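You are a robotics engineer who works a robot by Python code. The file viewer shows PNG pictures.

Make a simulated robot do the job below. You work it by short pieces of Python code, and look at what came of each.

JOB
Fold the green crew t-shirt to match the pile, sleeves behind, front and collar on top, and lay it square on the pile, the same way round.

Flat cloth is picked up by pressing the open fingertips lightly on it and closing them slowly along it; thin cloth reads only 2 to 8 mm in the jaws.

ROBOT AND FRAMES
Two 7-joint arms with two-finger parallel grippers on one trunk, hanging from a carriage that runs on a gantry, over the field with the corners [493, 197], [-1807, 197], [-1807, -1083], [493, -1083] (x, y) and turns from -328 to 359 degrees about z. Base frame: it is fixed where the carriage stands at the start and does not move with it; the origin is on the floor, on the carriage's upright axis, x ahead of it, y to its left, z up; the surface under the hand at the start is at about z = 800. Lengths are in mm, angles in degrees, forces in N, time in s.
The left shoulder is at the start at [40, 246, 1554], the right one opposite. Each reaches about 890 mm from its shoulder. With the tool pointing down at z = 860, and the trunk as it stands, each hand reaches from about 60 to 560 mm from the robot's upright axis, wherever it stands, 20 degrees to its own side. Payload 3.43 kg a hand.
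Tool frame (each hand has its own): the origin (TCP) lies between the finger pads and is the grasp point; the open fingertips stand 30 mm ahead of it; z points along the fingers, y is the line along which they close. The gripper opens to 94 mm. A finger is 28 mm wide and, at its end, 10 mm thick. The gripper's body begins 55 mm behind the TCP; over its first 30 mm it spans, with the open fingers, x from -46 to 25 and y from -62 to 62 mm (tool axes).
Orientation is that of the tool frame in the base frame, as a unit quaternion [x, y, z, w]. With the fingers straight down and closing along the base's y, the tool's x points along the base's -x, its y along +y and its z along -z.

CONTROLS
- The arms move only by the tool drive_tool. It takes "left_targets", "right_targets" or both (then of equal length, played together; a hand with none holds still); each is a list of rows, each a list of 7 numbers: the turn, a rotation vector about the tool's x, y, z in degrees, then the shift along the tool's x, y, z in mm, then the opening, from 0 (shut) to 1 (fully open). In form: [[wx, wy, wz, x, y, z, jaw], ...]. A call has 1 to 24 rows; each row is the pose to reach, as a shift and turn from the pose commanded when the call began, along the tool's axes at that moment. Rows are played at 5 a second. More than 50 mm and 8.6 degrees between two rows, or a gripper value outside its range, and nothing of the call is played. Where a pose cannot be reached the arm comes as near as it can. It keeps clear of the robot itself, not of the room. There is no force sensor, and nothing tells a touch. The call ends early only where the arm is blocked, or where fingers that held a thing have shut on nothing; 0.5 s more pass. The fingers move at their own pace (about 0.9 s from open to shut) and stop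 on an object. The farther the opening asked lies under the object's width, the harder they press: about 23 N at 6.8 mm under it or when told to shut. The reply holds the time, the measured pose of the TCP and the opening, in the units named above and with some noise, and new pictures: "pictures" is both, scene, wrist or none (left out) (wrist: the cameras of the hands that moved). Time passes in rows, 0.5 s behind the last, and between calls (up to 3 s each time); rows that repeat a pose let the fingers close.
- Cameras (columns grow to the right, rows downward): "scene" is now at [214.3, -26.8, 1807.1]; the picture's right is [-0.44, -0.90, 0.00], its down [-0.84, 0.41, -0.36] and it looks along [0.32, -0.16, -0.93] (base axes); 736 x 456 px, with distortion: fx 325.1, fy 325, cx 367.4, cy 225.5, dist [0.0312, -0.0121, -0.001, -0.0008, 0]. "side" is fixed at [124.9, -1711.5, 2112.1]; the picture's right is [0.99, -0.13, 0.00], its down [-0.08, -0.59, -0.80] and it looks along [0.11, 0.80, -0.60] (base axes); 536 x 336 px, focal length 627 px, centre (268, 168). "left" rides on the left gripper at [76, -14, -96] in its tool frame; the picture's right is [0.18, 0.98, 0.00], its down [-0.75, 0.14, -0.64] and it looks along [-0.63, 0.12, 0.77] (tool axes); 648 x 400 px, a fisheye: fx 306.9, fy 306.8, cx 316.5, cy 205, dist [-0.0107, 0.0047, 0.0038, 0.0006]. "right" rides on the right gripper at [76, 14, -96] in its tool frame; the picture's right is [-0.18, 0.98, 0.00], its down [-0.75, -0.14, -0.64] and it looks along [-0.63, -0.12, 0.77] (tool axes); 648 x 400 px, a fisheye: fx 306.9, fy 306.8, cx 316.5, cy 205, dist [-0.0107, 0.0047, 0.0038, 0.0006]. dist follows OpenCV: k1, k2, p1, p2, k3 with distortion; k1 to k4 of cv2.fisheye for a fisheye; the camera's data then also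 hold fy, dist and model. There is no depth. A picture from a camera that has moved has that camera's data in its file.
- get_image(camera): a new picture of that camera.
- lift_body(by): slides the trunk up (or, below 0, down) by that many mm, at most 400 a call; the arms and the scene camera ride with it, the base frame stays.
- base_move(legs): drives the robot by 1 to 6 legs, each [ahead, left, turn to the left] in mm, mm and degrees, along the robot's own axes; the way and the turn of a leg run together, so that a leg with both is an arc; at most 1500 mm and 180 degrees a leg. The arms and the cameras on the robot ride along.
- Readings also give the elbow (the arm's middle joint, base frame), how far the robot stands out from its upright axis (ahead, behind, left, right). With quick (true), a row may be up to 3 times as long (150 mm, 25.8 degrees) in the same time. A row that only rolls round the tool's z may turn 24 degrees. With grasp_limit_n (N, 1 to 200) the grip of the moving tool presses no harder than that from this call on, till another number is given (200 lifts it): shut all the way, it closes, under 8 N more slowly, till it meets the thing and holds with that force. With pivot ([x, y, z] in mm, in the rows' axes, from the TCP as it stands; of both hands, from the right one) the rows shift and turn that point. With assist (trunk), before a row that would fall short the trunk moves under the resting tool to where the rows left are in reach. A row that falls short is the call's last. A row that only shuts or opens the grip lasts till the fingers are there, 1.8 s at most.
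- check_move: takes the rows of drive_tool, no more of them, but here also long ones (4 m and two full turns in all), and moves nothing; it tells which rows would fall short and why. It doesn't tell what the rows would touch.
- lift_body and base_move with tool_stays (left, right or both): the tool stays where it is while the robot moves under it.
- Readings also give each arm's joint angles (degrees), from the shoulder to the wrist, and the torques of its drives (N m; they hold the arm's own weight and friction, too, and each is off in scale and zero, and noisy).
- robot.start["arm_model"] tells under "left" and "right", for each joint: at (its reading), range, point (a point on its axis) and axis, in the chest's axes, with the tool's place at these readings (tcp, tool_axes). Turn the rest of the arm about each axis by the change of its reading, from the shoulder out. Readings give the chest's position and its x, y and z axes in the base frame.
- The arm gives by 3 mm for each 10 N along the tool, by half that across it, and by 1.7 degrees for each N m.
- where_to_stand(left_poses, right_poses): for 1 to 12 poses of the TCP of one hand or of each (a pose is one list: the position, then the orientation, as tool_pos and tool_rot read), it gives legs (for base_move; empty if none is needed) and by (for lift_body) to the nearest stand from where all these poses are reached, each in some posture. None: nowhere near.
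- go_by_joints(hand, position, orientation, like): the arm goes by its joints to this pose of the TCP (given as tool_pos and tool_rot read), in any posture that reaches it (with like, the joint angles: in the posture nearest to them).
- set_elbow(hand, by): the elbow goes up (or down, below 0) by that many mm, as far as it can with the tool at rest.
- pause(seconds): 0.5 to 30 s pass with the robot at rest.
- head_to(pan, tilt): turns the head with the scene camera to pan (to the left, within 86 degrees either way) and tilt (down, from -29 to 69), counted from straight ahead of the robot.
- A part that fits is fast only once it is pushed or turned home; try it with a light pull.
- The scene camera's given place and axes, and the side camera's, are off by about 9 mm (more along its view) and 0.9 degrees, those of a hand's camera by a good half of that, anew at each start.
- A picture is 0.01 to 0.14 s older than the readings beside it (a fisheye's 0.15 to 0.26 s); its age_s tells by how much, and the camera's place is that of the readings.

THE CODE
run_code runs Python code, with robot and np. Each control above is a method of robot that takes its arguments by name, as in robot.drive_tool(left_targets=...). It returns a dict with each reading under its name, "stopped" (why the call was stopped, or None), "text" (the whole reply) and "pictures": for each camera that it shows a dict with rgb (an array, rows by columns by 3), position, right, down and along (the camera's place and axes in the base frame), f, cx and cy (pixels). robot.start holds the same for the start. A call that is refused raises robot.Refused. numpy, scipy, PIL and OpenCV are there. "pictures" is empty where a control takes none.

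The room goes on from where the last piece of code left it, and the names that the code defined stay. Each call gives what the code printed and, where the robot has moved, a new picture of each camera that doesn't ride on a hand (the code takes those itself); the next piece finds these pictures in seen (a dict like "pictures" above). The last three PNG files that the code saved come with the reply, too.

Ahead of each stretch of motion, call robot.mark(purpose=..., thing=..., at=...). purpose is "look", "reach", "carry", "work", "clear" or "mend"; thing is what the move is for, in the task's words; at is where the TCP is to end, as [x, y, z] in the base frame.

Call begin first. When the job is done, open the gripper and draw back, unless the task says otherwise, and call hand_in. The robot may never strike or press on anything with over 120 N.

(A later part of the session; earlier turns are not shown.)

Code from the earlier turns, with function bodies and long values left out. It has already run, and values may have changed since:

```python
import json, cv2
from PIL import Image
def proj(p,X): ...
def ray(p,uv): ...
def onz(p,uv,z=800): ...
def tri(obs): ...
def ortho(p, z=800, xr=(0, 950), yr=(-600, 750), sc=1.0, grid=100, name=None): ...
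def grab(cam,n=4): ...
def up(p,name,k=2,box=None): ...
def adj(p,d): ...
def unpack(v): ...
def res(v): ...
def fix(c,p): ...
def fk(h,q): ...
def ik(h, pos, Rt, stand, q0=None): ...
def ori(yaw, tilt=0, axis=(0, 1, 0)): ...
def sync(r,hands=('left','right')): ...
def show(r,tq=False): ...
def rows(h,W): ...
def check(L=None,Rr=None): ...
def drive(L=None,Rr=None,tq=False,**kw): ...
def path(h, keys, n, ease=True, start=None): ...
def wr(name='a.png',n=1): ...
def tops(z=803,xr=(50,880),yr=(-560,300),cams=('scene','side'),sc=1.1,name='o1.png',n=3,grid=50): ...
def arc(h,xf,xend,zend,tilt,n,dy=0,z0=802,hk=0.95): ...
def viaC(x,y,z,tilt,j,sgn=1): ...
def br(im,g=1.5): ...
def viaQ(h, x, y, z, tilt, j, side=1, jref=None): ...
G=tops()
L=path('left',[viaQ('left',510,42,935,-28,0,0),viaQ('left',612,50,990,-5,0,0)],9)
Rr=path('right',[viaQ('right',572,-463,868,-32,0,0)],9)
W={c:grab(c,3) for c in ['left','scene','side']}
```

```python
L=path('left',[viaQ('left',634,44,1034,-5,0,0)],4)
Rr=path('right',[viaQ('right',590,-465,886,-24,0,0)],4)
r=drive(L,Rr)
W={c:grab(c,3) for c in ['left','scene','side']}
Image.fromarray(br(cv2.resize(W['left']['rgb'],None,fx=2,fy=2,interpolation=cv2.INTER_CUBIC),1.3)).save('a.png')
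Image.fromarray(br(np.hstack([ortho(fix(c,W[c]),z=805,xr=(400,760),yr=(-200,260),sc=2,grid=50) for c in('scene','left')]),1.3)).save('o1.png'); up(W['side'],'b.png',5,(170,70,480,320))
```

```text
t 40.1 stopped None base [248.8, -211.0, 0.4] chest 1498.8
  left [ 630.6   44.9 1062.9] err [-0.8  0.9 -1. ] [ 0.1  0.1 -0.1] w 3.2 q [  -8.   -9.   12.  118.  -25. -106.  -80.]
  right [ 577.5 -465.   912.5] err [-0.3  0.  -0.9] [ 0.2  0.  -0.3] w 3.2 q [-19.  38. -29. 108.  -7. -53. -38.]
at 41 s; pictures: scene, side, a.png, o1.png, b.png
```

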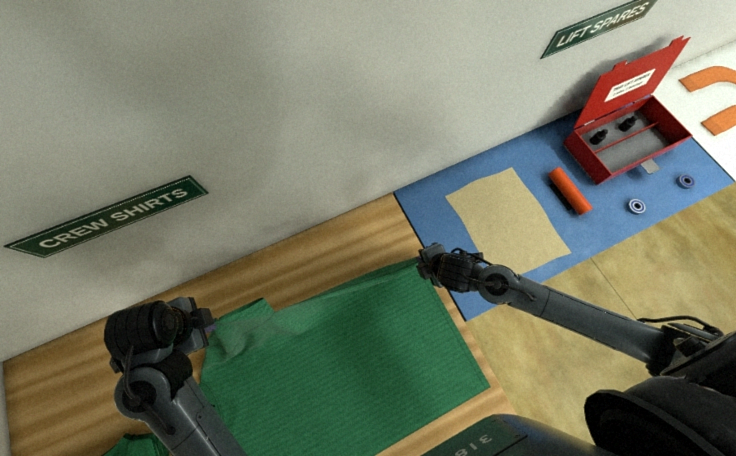

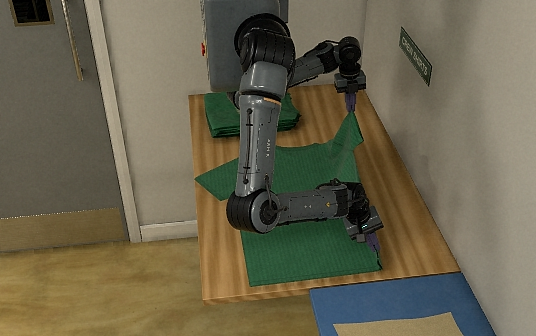

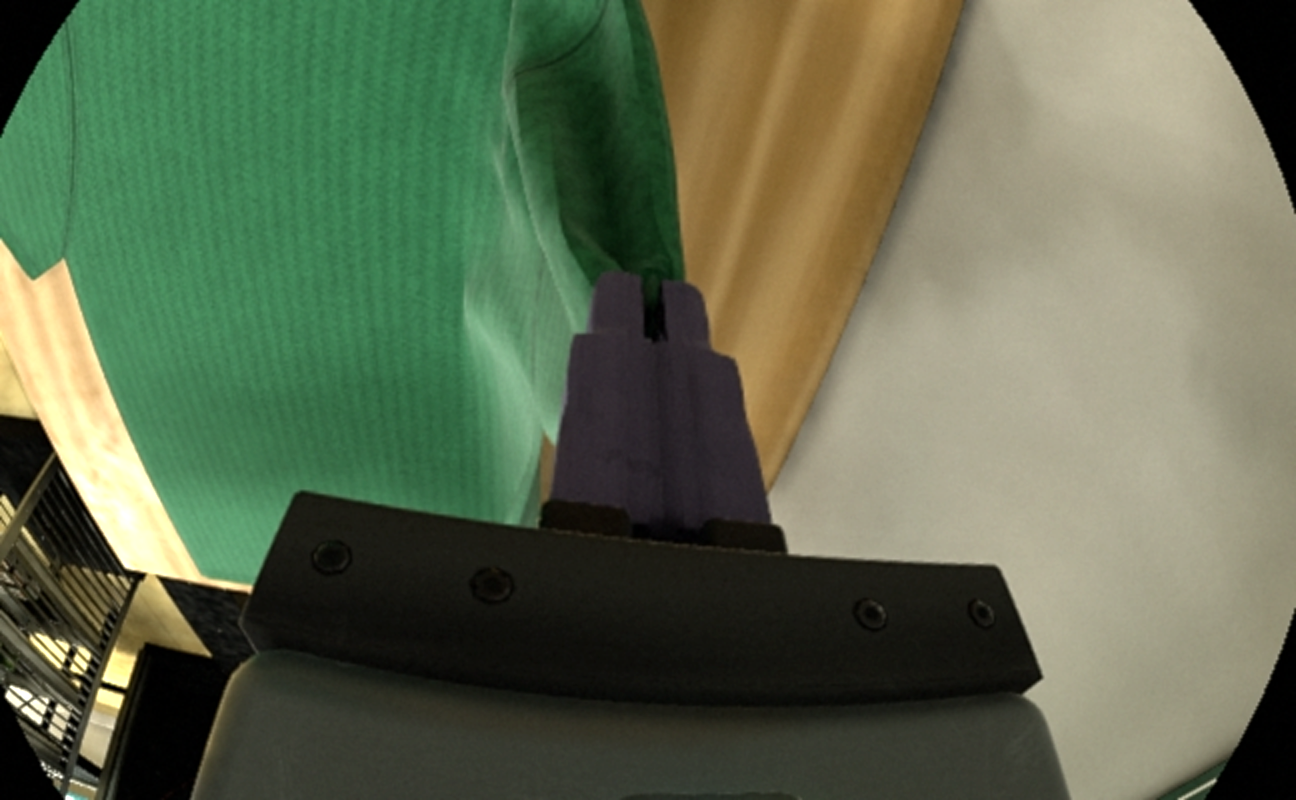

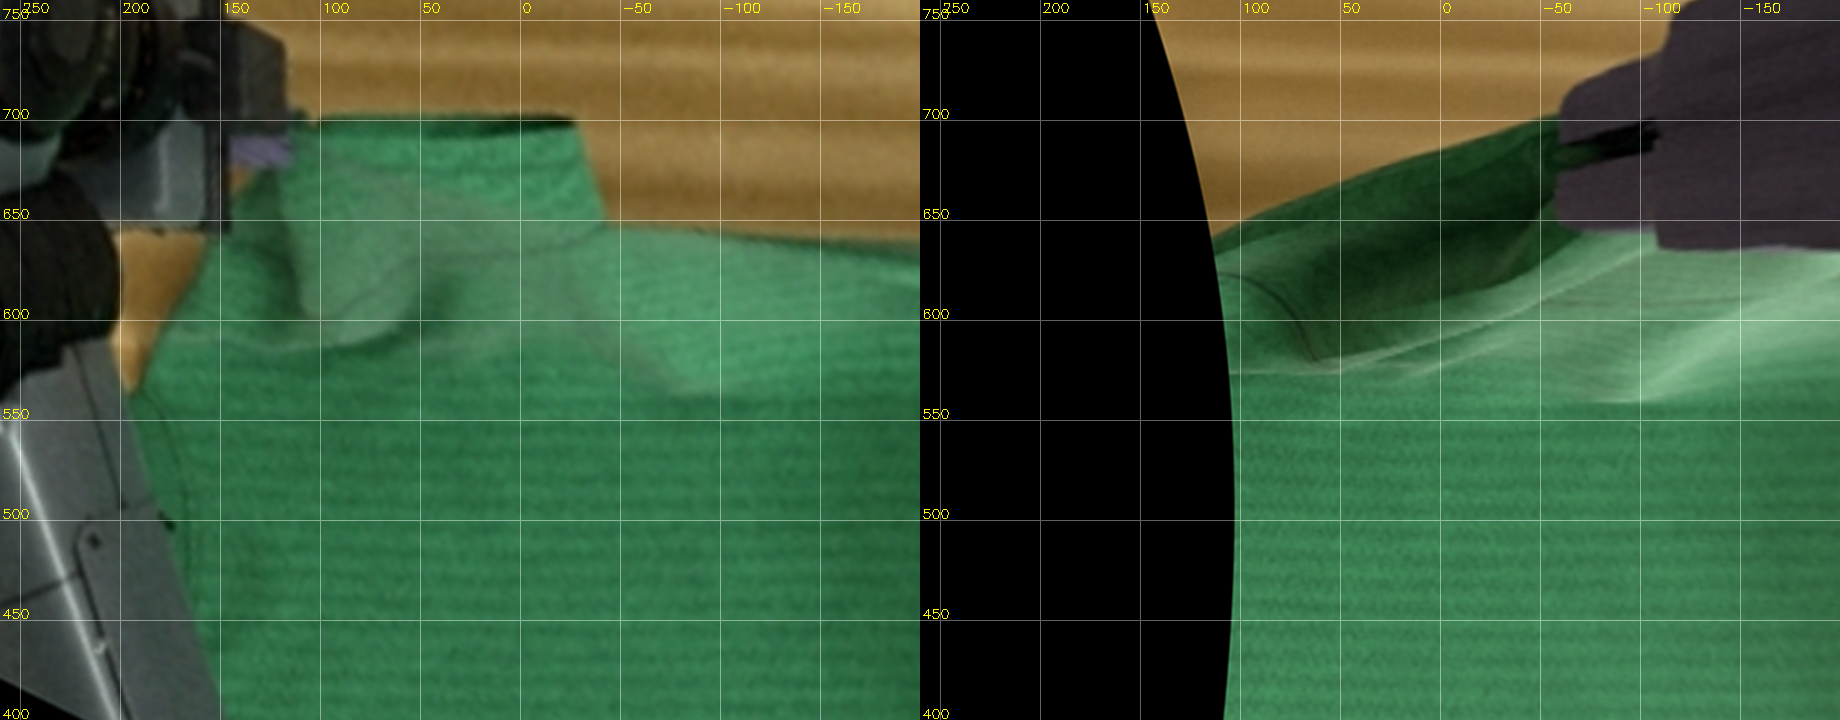

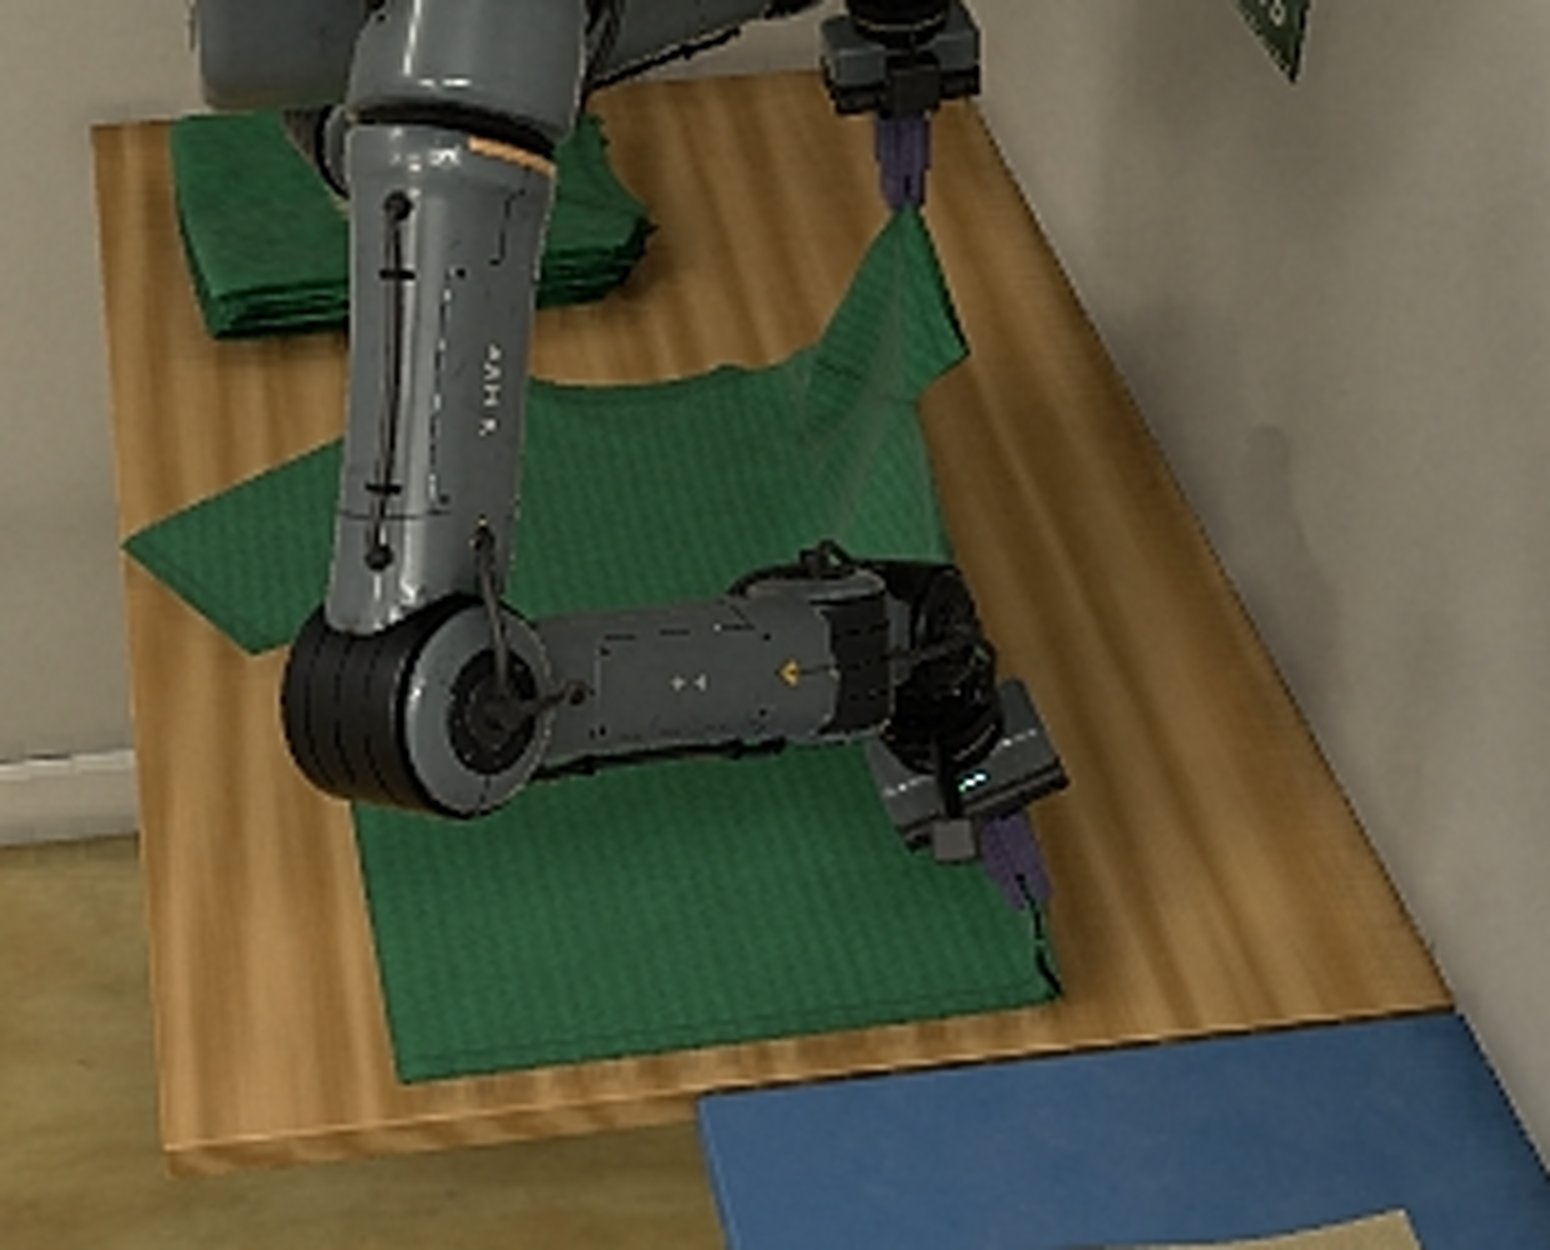

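```python
L=path('left',[viaQ('left',570,42,1026,-16,0,0),viaQ('left',462,38,952,-36,0,0),viaQ('left',396,36,834,-52,0,0)],14)
Rr=path('right',[viaQ('right',580,-465,884,-28,0,0),viaQ('right',552,-465,860,-40,0,0),viaQ('right',533,-466,828,-52,0,0)],14)
robot.mark(purpose='work',thing='lay the far sleeve and side of the green t-shirt on its back',at=[float(v) for v in L[-1][0]])
r=drive(L,Rr)
W=wr(); G=tops(); Image.fromarray(br(np.hstack([ortho(G[c],z=815,xr=(340,640),yr=(-120,230),sc=2.7,grid=50) for c in('scene','side')]))).save('b.png')
```

```text
t 44.3 stopped None base [248.8, -211.0, 0.4] chest 1498.6
  left [371.5  36.3 852. ] err [-0.9  0.3 -0.5] [ 0.  -0.  -0.1] w 3.2 q [-53.  11. -14.  91.  16.  14. -79.]
  right [ 509.1 -465.7  845.9] err [-0.3  0.3 -0.6] [-0.3 -0.   0.1] w 3.2 q [-25.  32. -47.  87.  40.  -9. -55.]
at 45 s; pictures: scene, side, a.png, o1.png, b.png
```

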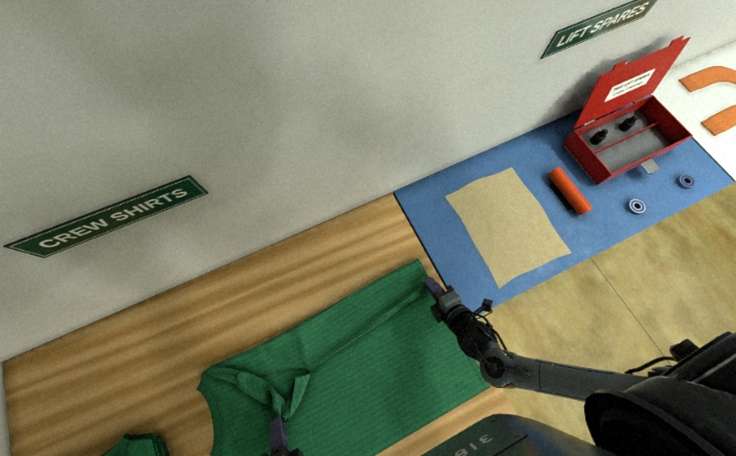

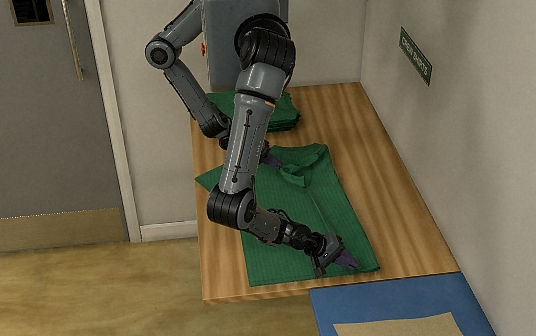

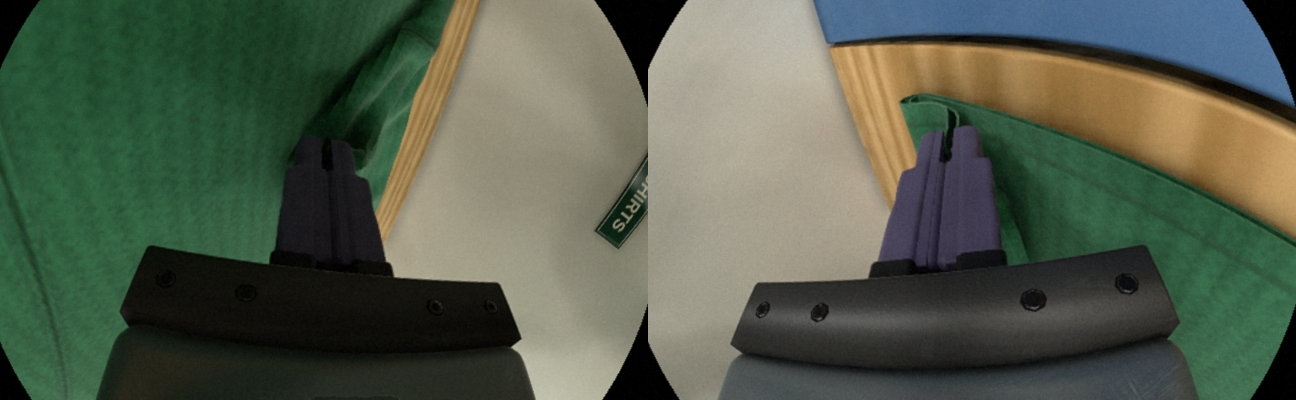

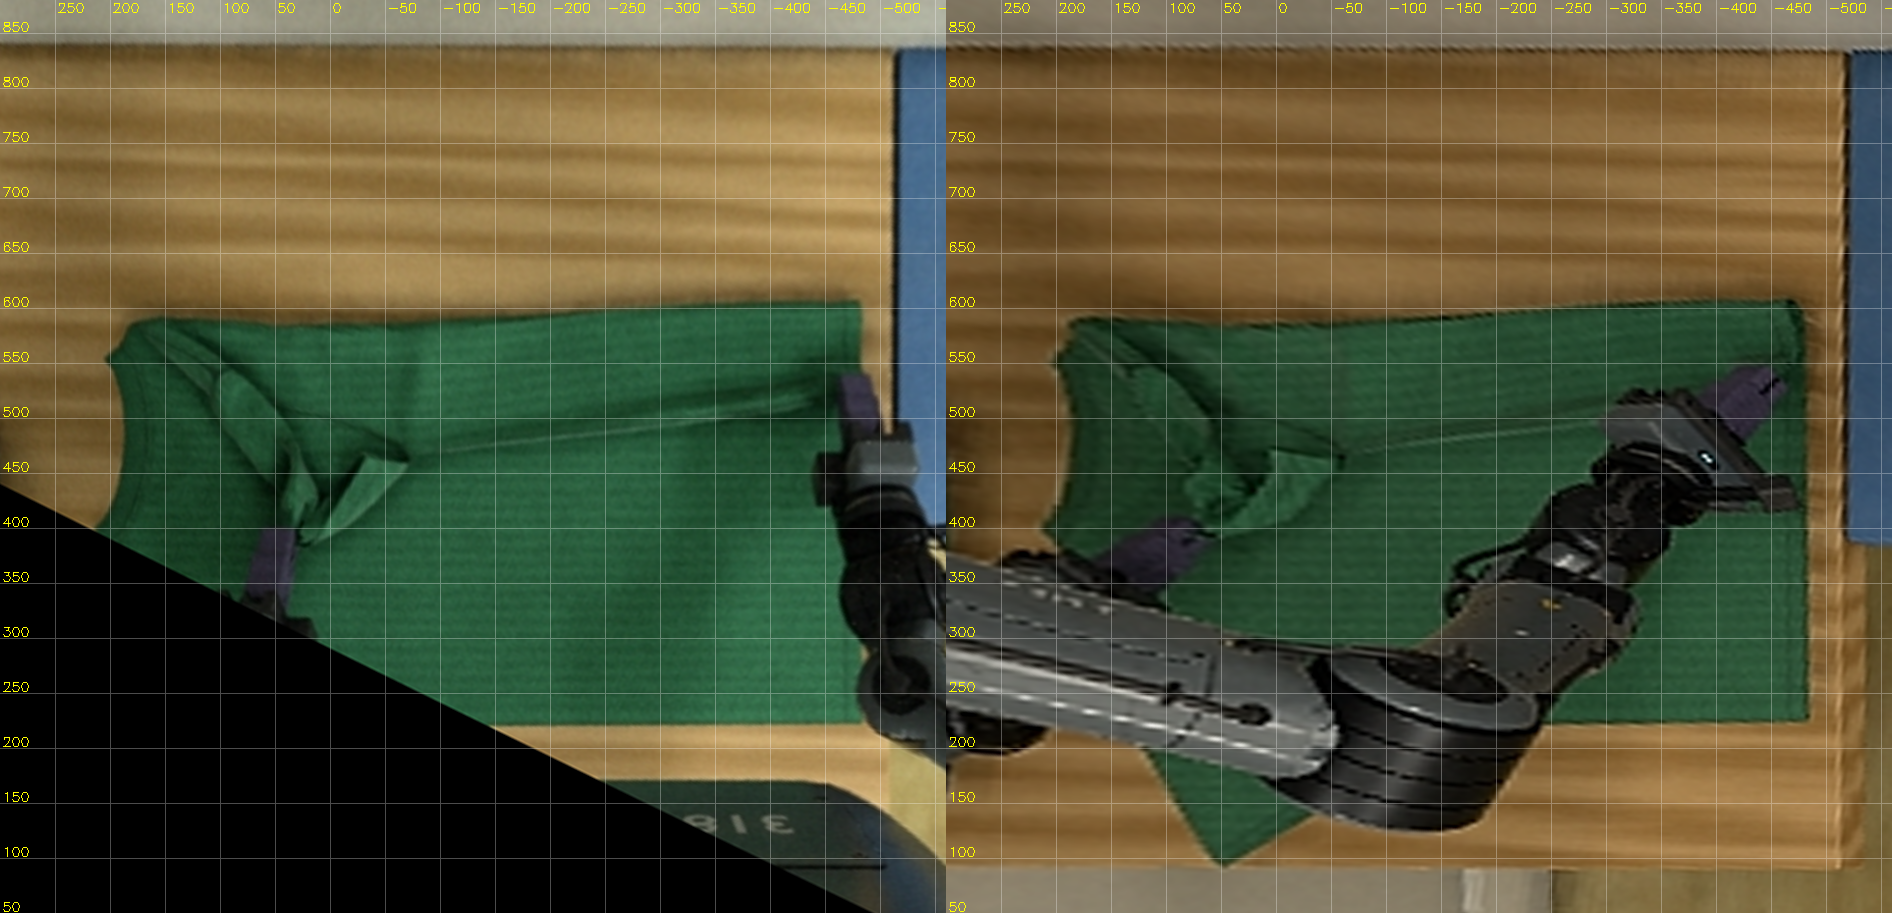

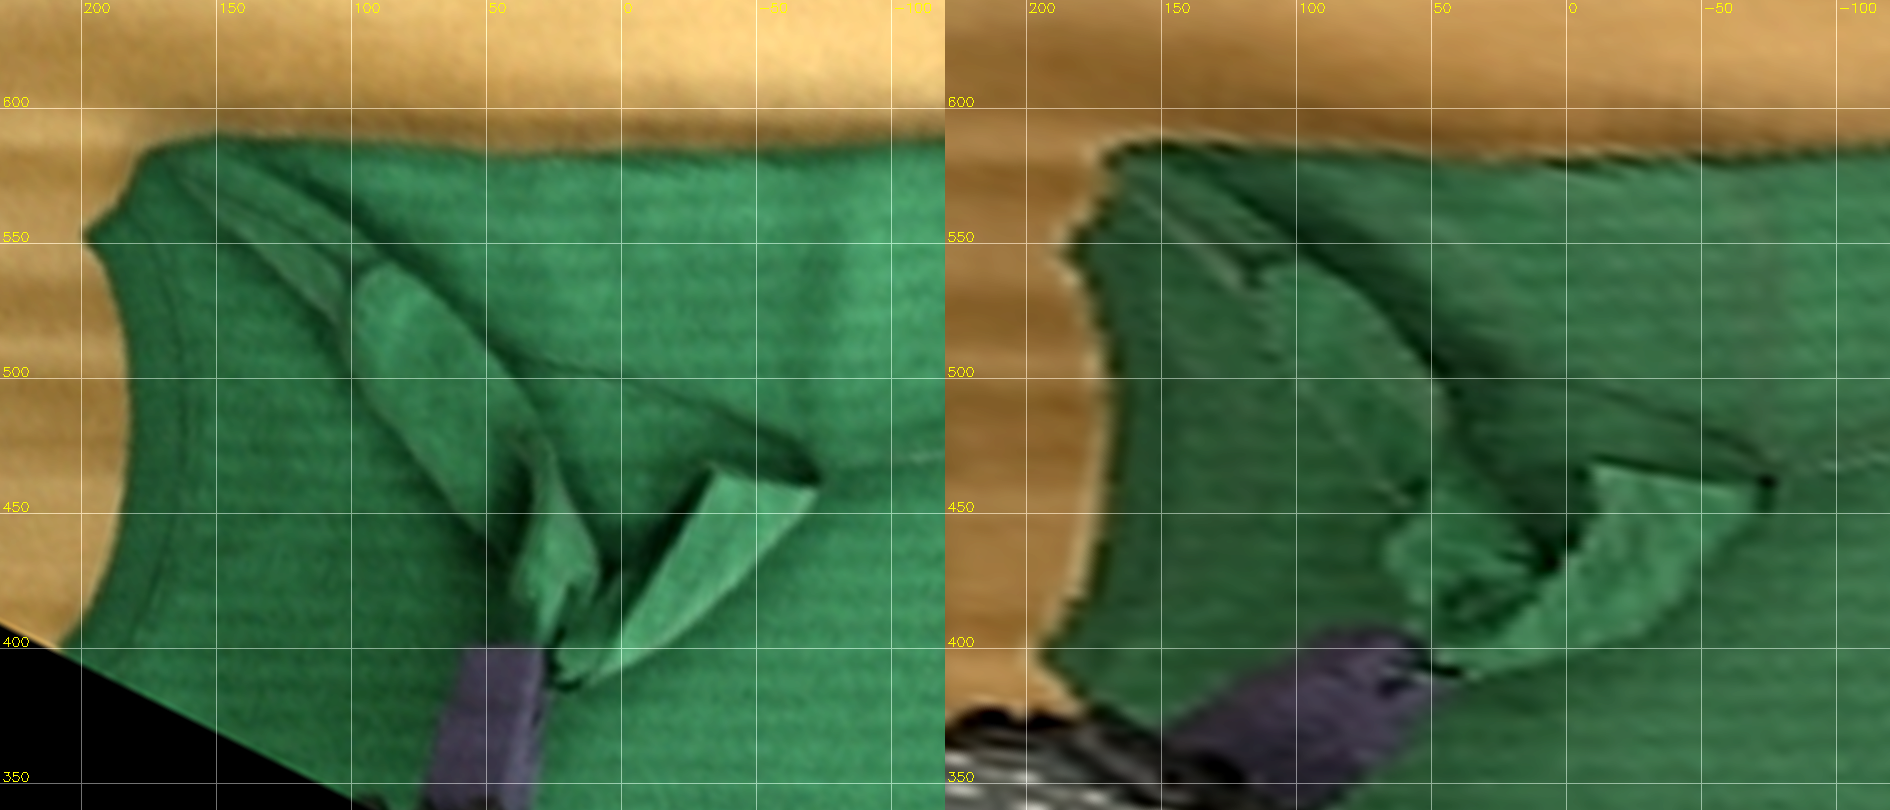

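```python
robot.mark(purpose='clear',thing='let go of the far flap of the green t-shirt',at=[310,40,950])
L=[viaQ('left',396,36,834,-52,j,0) for j in(12,22,24)]; Rr=[viaQ('right',532,-466,828,-52,j,0) for j in(12,22,24)]
L+=path('left',[viaQ('left',362,37,842,-46,26,0),viaQ('left',310,40,865,-28,40,0)],6,start=L[-1])
Rr+=path('right',[viaQ('right',495,-466,836,-46,26,0),viaQ('right',430,-466,862,-28,40,0)],6,start=Rr[-1])
check(L,Rr)
r=drive(L,Rr)
r=robot.lift_body(by=60); sync(r); show(r)
W=wr(); G=tops(); up(G['side'],'b.png',5,(170,70,480,320))
```

```text
every row is in reach
t 47.4 stopped None base [248.8, -211.0, 0.4] chest 1498.1
  left [295.5  41.3 891.1] err [-0.4  1.3 -0.4] [-0.2  0.  -0. ] w 40.6 q [-66.  18. -14. 111.  16. -16. -78.]
  right [ 415.4 -466.2  888.2] err [-0.5 -0.2 -0.3] [-0.2  0.  -0. ] w 40.3 q [-36.  45. -45. 111.  31. -37. -53.]
t 48.7 stopped None base [248.8, -211.0, 0.4] chest 1558.9
  left [295.1  41.1 950.5] err [0. 0. 0.] [0. 0. 0.] w 40.6 q [-66.  18. -14. 111.  16. -16. -78.]
  right [ 415.5 -465.8  948.3] err [0. 0. 0.] [0. 0. 0.] w 40.3 q [-36.  45. -45. 111.  31. -36. -53.]
at 49 s; pictures: scene, side, a.png, o1.png, b.png
```

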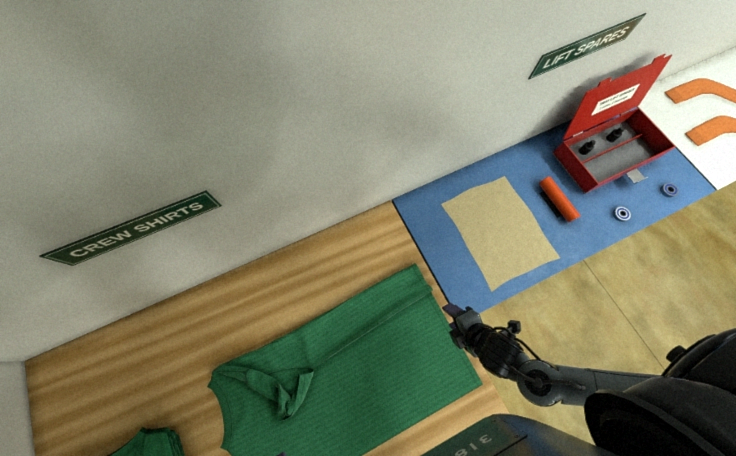

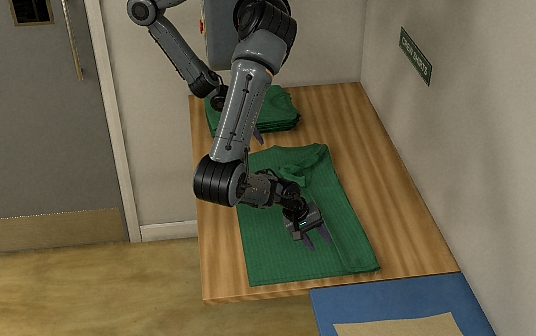

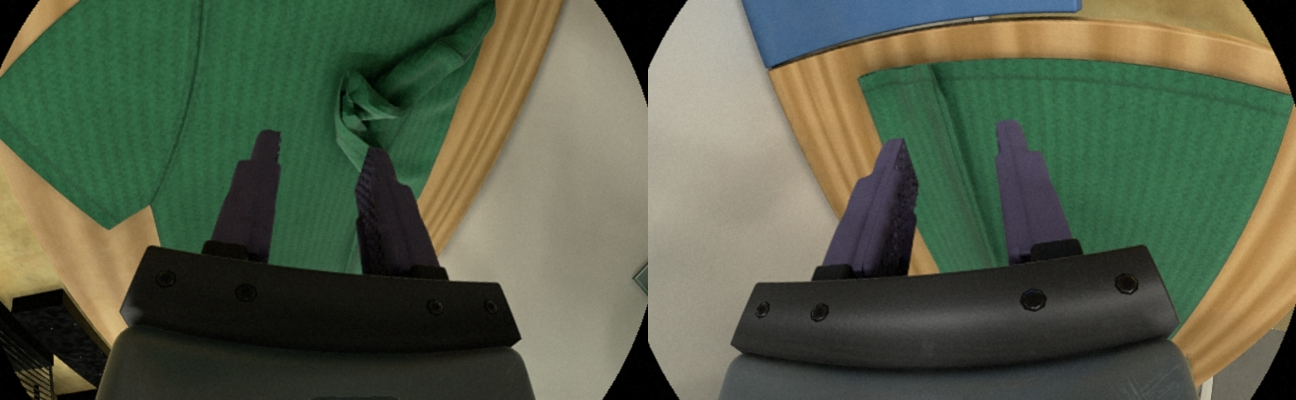

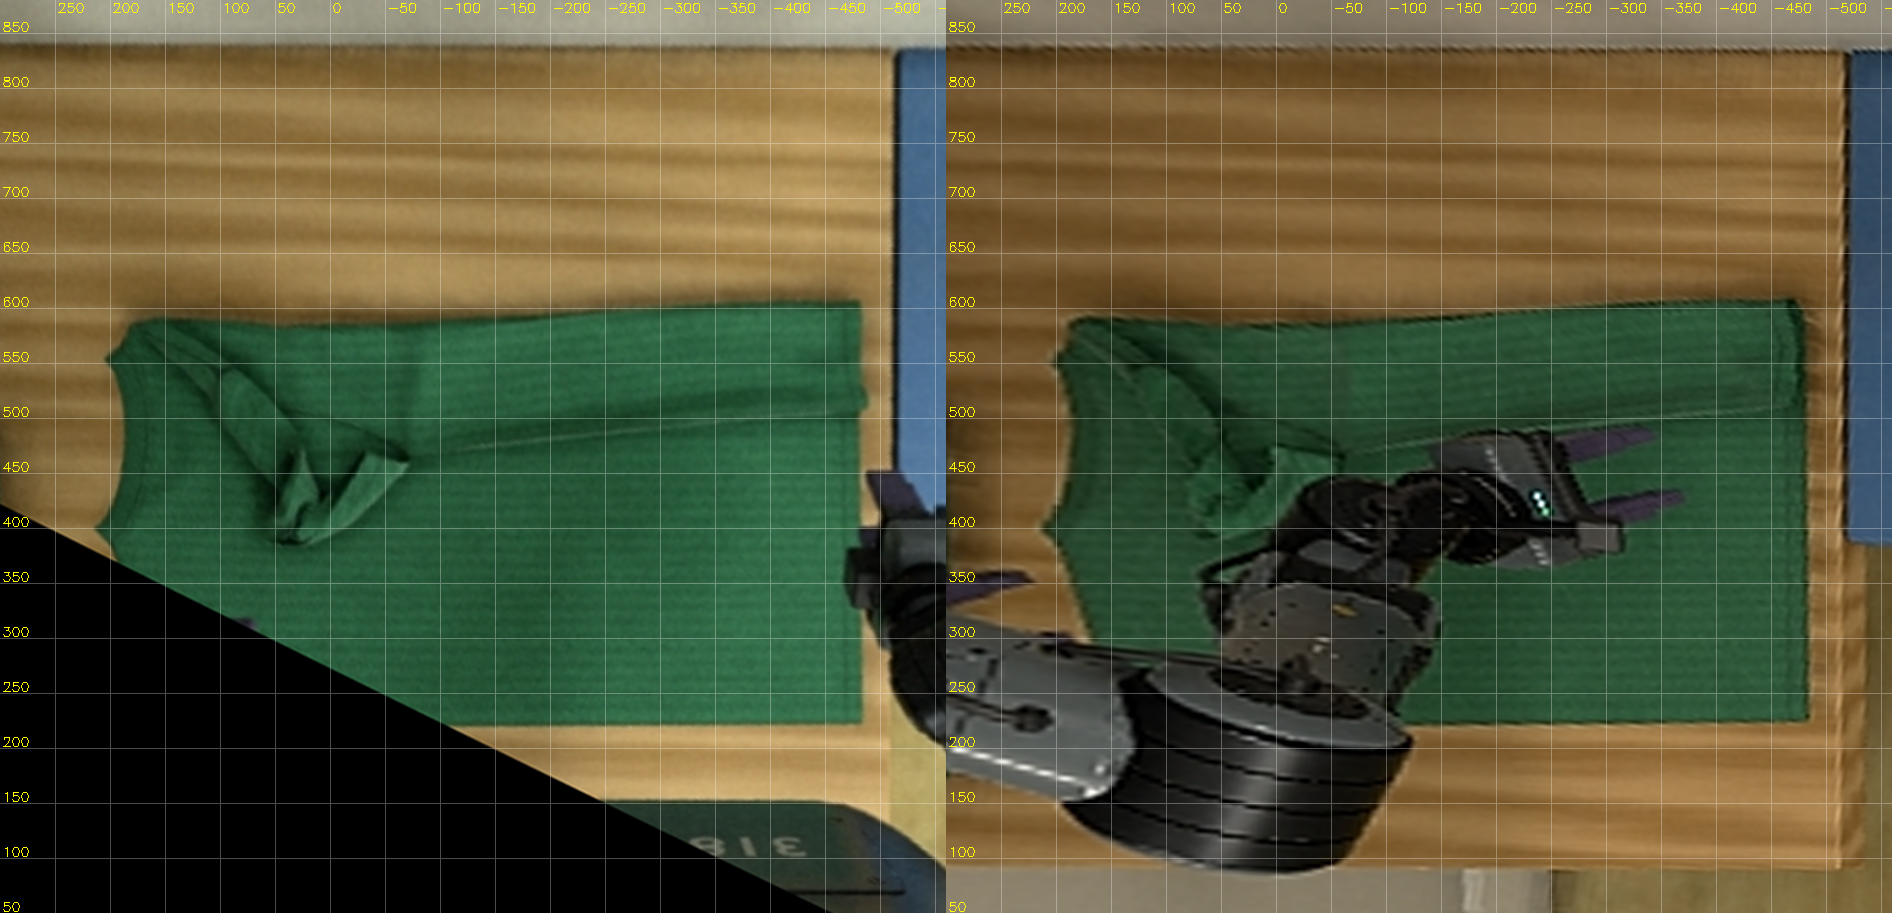

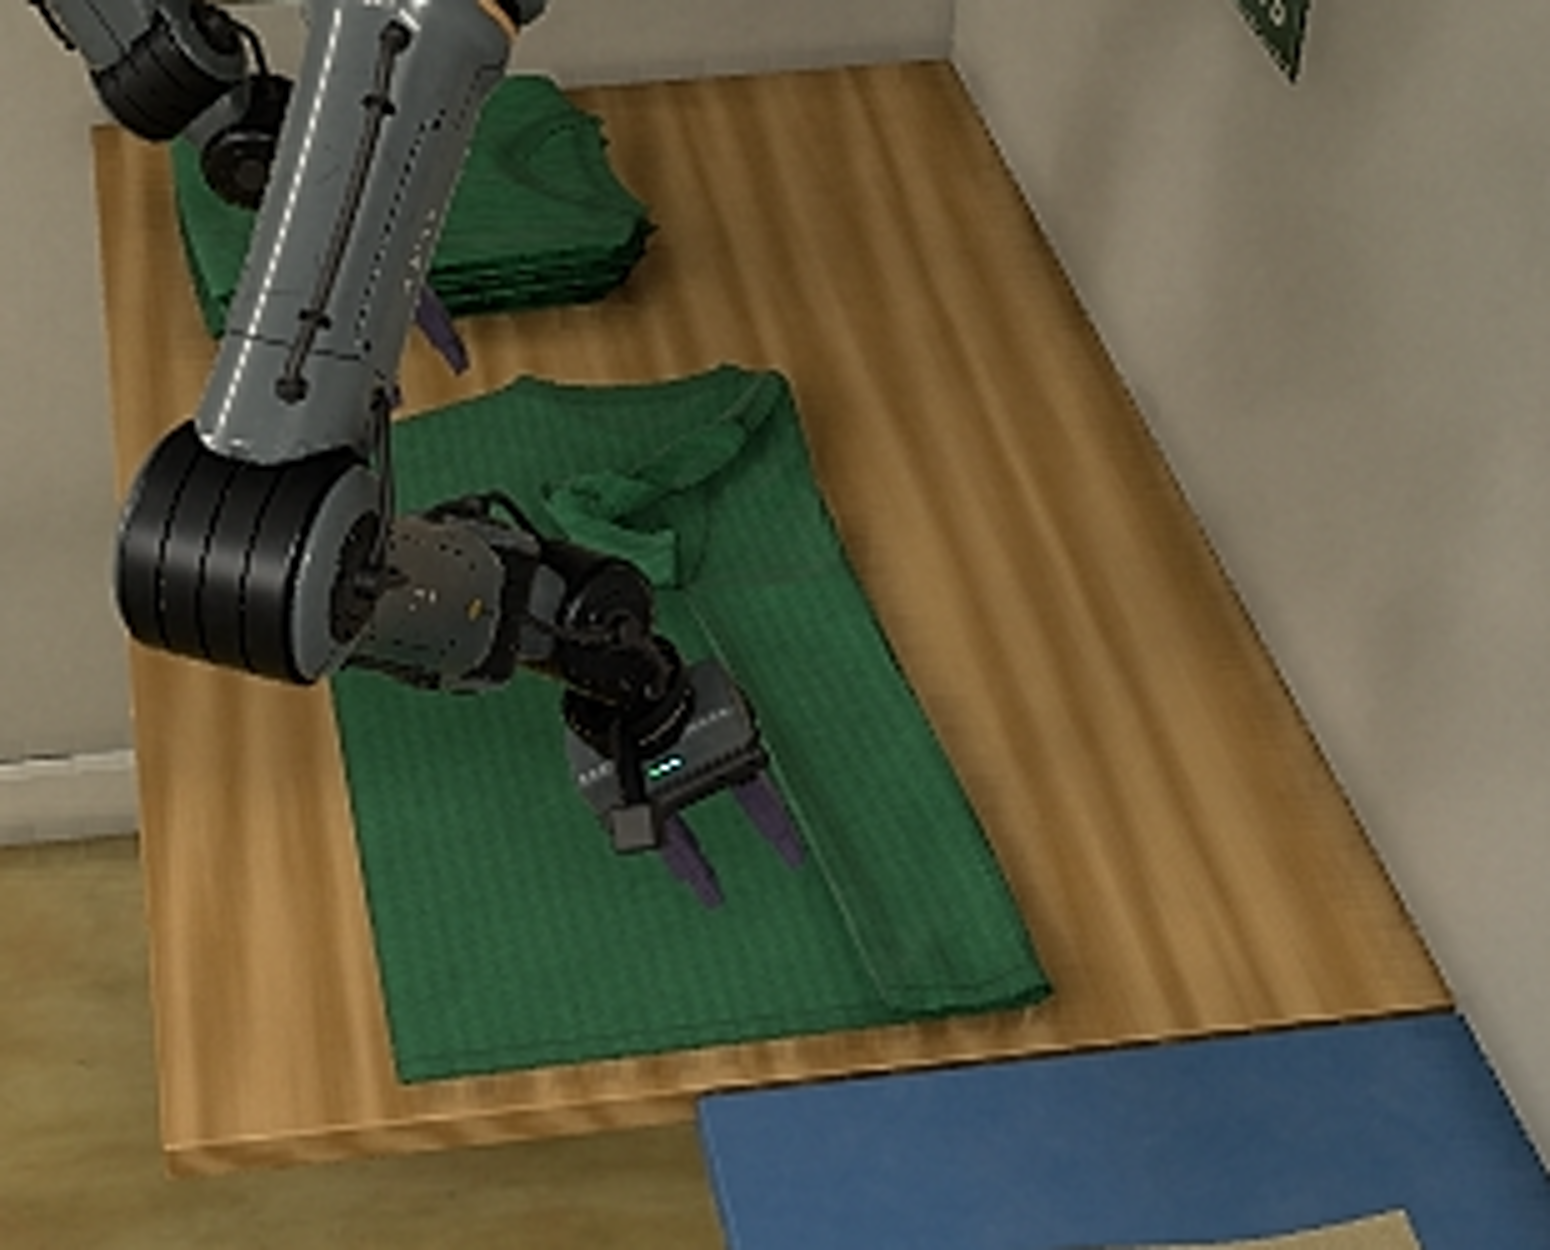

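```python
W={c:fix(c,grab(c,4)) for c in ['left','right','scene','side']}
Image.fromarray(br(cv2.resize(W['left']['rgb'][0:220,280:520],None,fx=5,fy=5,interpolation=cv2.INTER_CUBIC),1.6)).save('a.png')
Image.fromarray(br(np.hstack([ortho(W[c],z=825,xr=(340,640),yr=(-100,130),sc=2.7,grid=50) for c in('scene','side','left')]))).save('b.png')
Image.fromarray(np.hstack([ortho(W['left'],z=803,xr=(60,360),yr=(-130,170),sc=2.5,grid=50),ortho(W['right'],z=803,xr=(150,450),yr=(-560,-260),sc=2.5,grid=50)])).save('o1.png')
```

```text
at 49 s; pictures: a.png, b.png, o1.png
```

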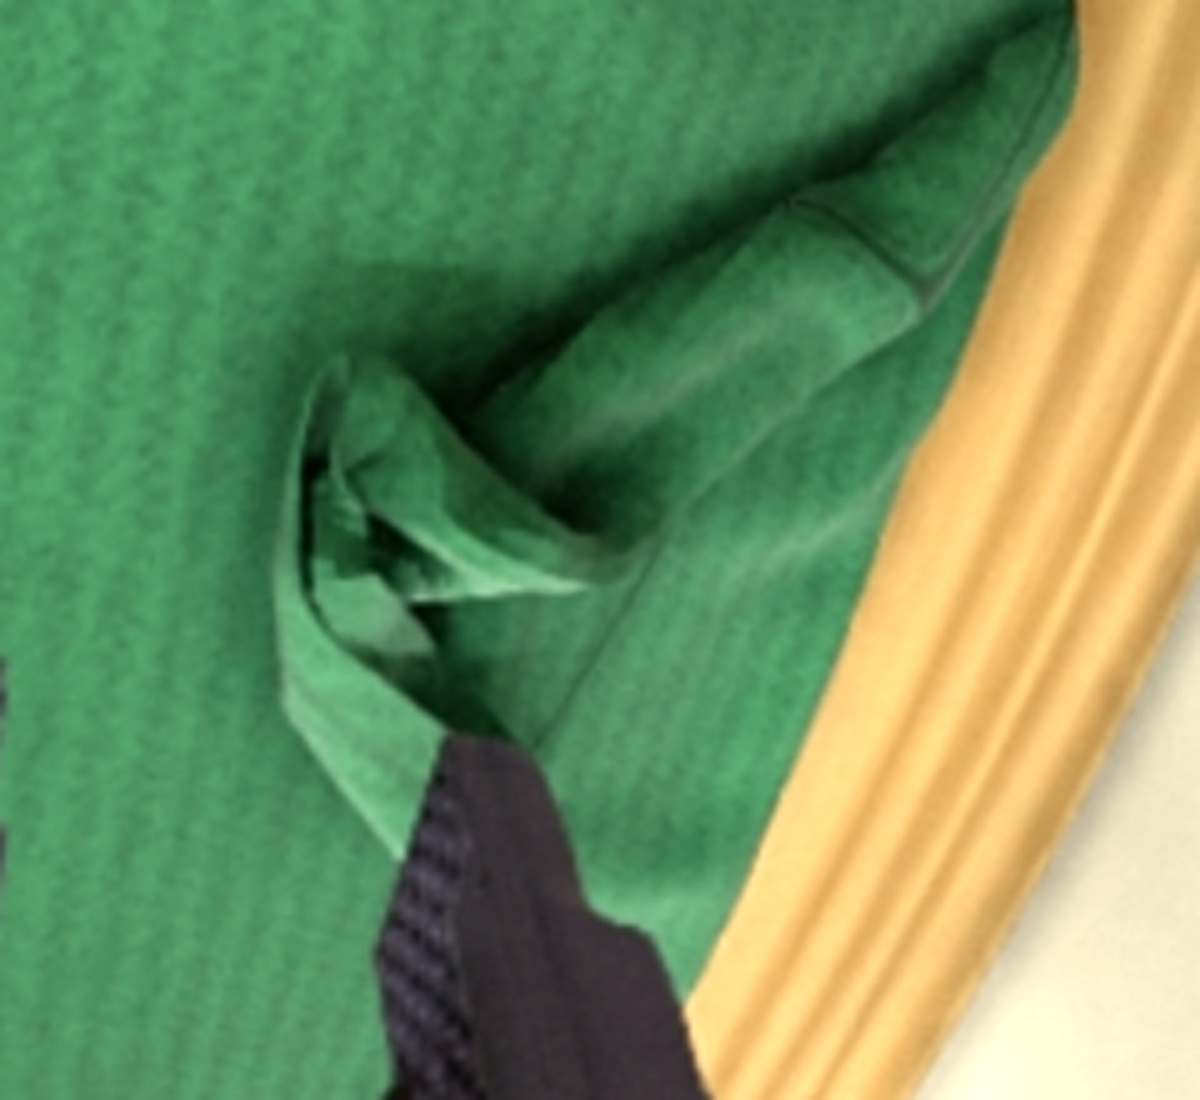

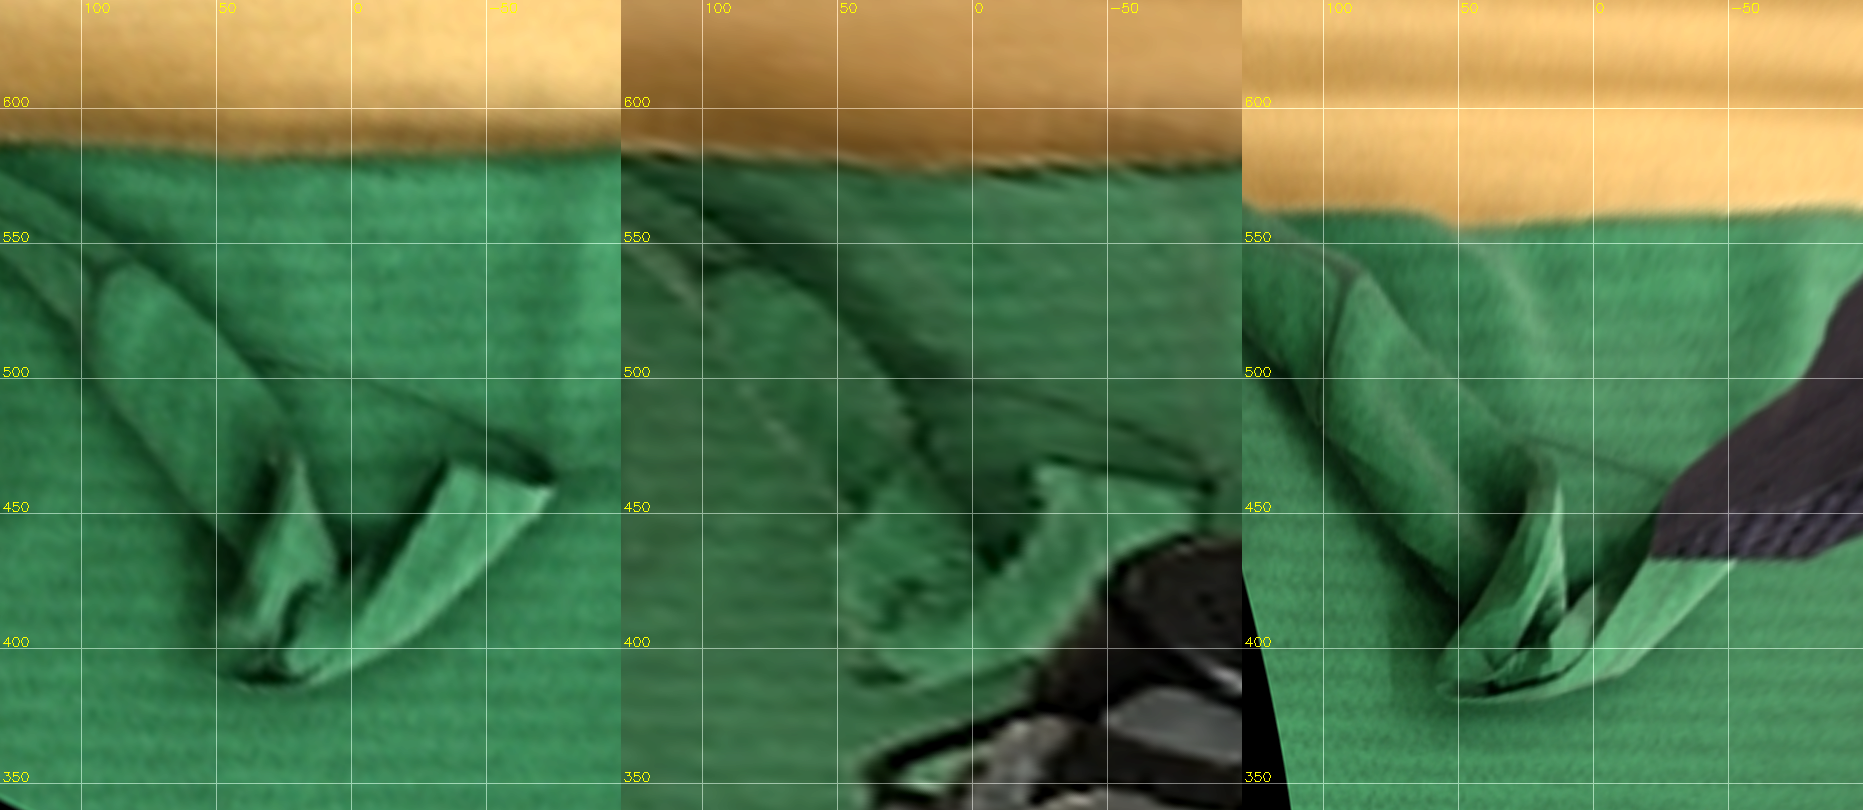

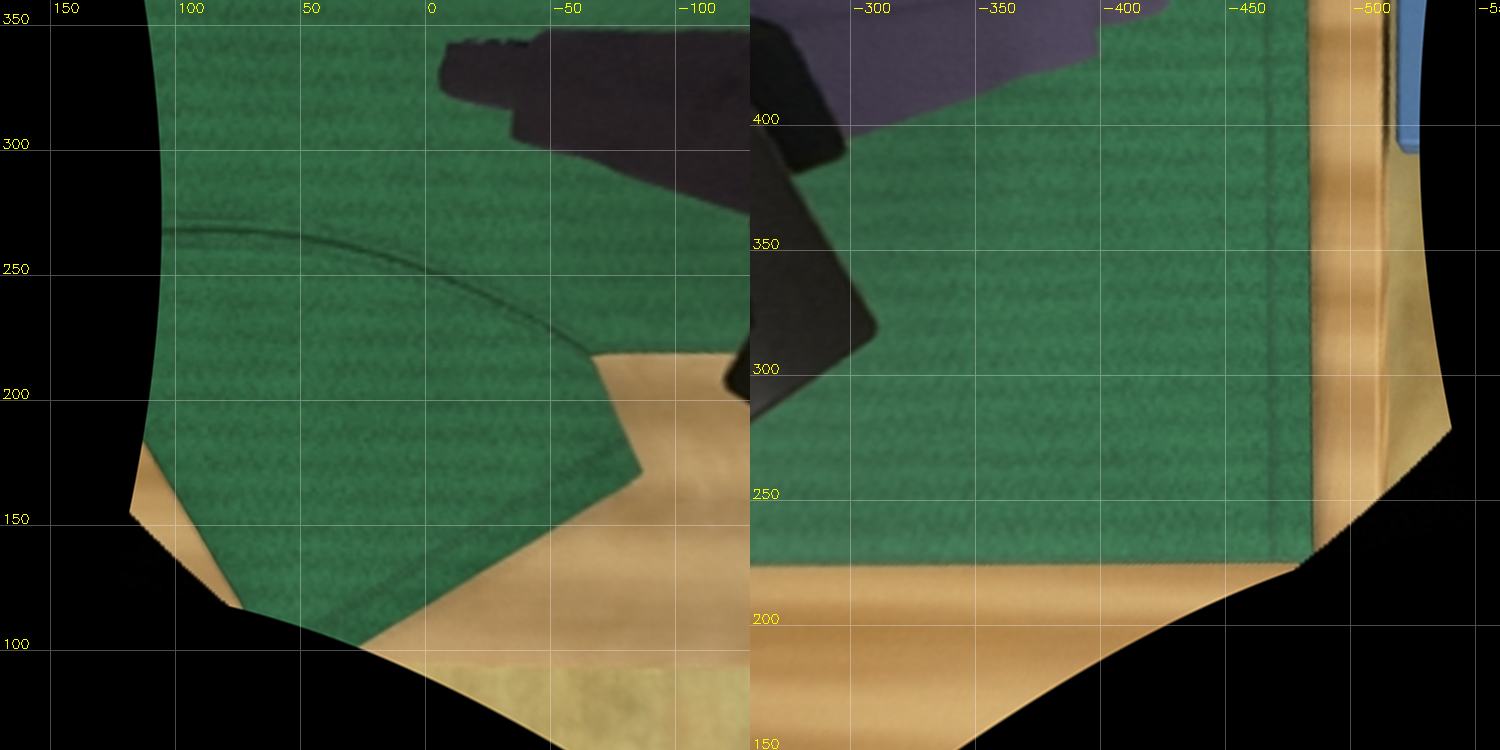

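```python
robot.mark(purpose='reach',thing='near sleeve and hem corner of the green t-shirt',at=[126,49,830])
L=path('left',[viaQ('left',170,47,875,-8,40,0),viaQ('left',126,49,812,0,40,0)],9)
Rr=path('right',[viaQ('right',285,-467,872,-8,36,0),viaQ('right',246,-468,812,0,34,0)],9)
check(L,Rr)
r=drive(L,Rr)
W=wr()
Image.fromarray(np.hstack([ortho(fix('left',W['left']),z=803,xr=(60,260),yr=(-80,120),sc=3,grid=50),ortho(fix('right',W['right']),z=803,xr=(170,370),yr=(-540,-340),sc=3,grid=50)])).save('o1.png')
```

```text
every row is in reach
t 51.0 stopped None base [248.8, -211.0, 0.4] chest 1559.2
  left [126.2  49.8 842.2] err [0.2 0.8 0.2] [ 0.3 -0.  -0. ] w 40.6 q [-50.  34. -43.  86.  17. -29. -48.]
  right [ 245.8 -467.2  841.9] err [-0.2  0.8 -0.1] [ 0.1  0.1 -0.2] w 34.2 q [-37.  39. -45.  92.   5. -41. -36.]
at 51 s; pictures: scene, side, a.png, o1.png
```

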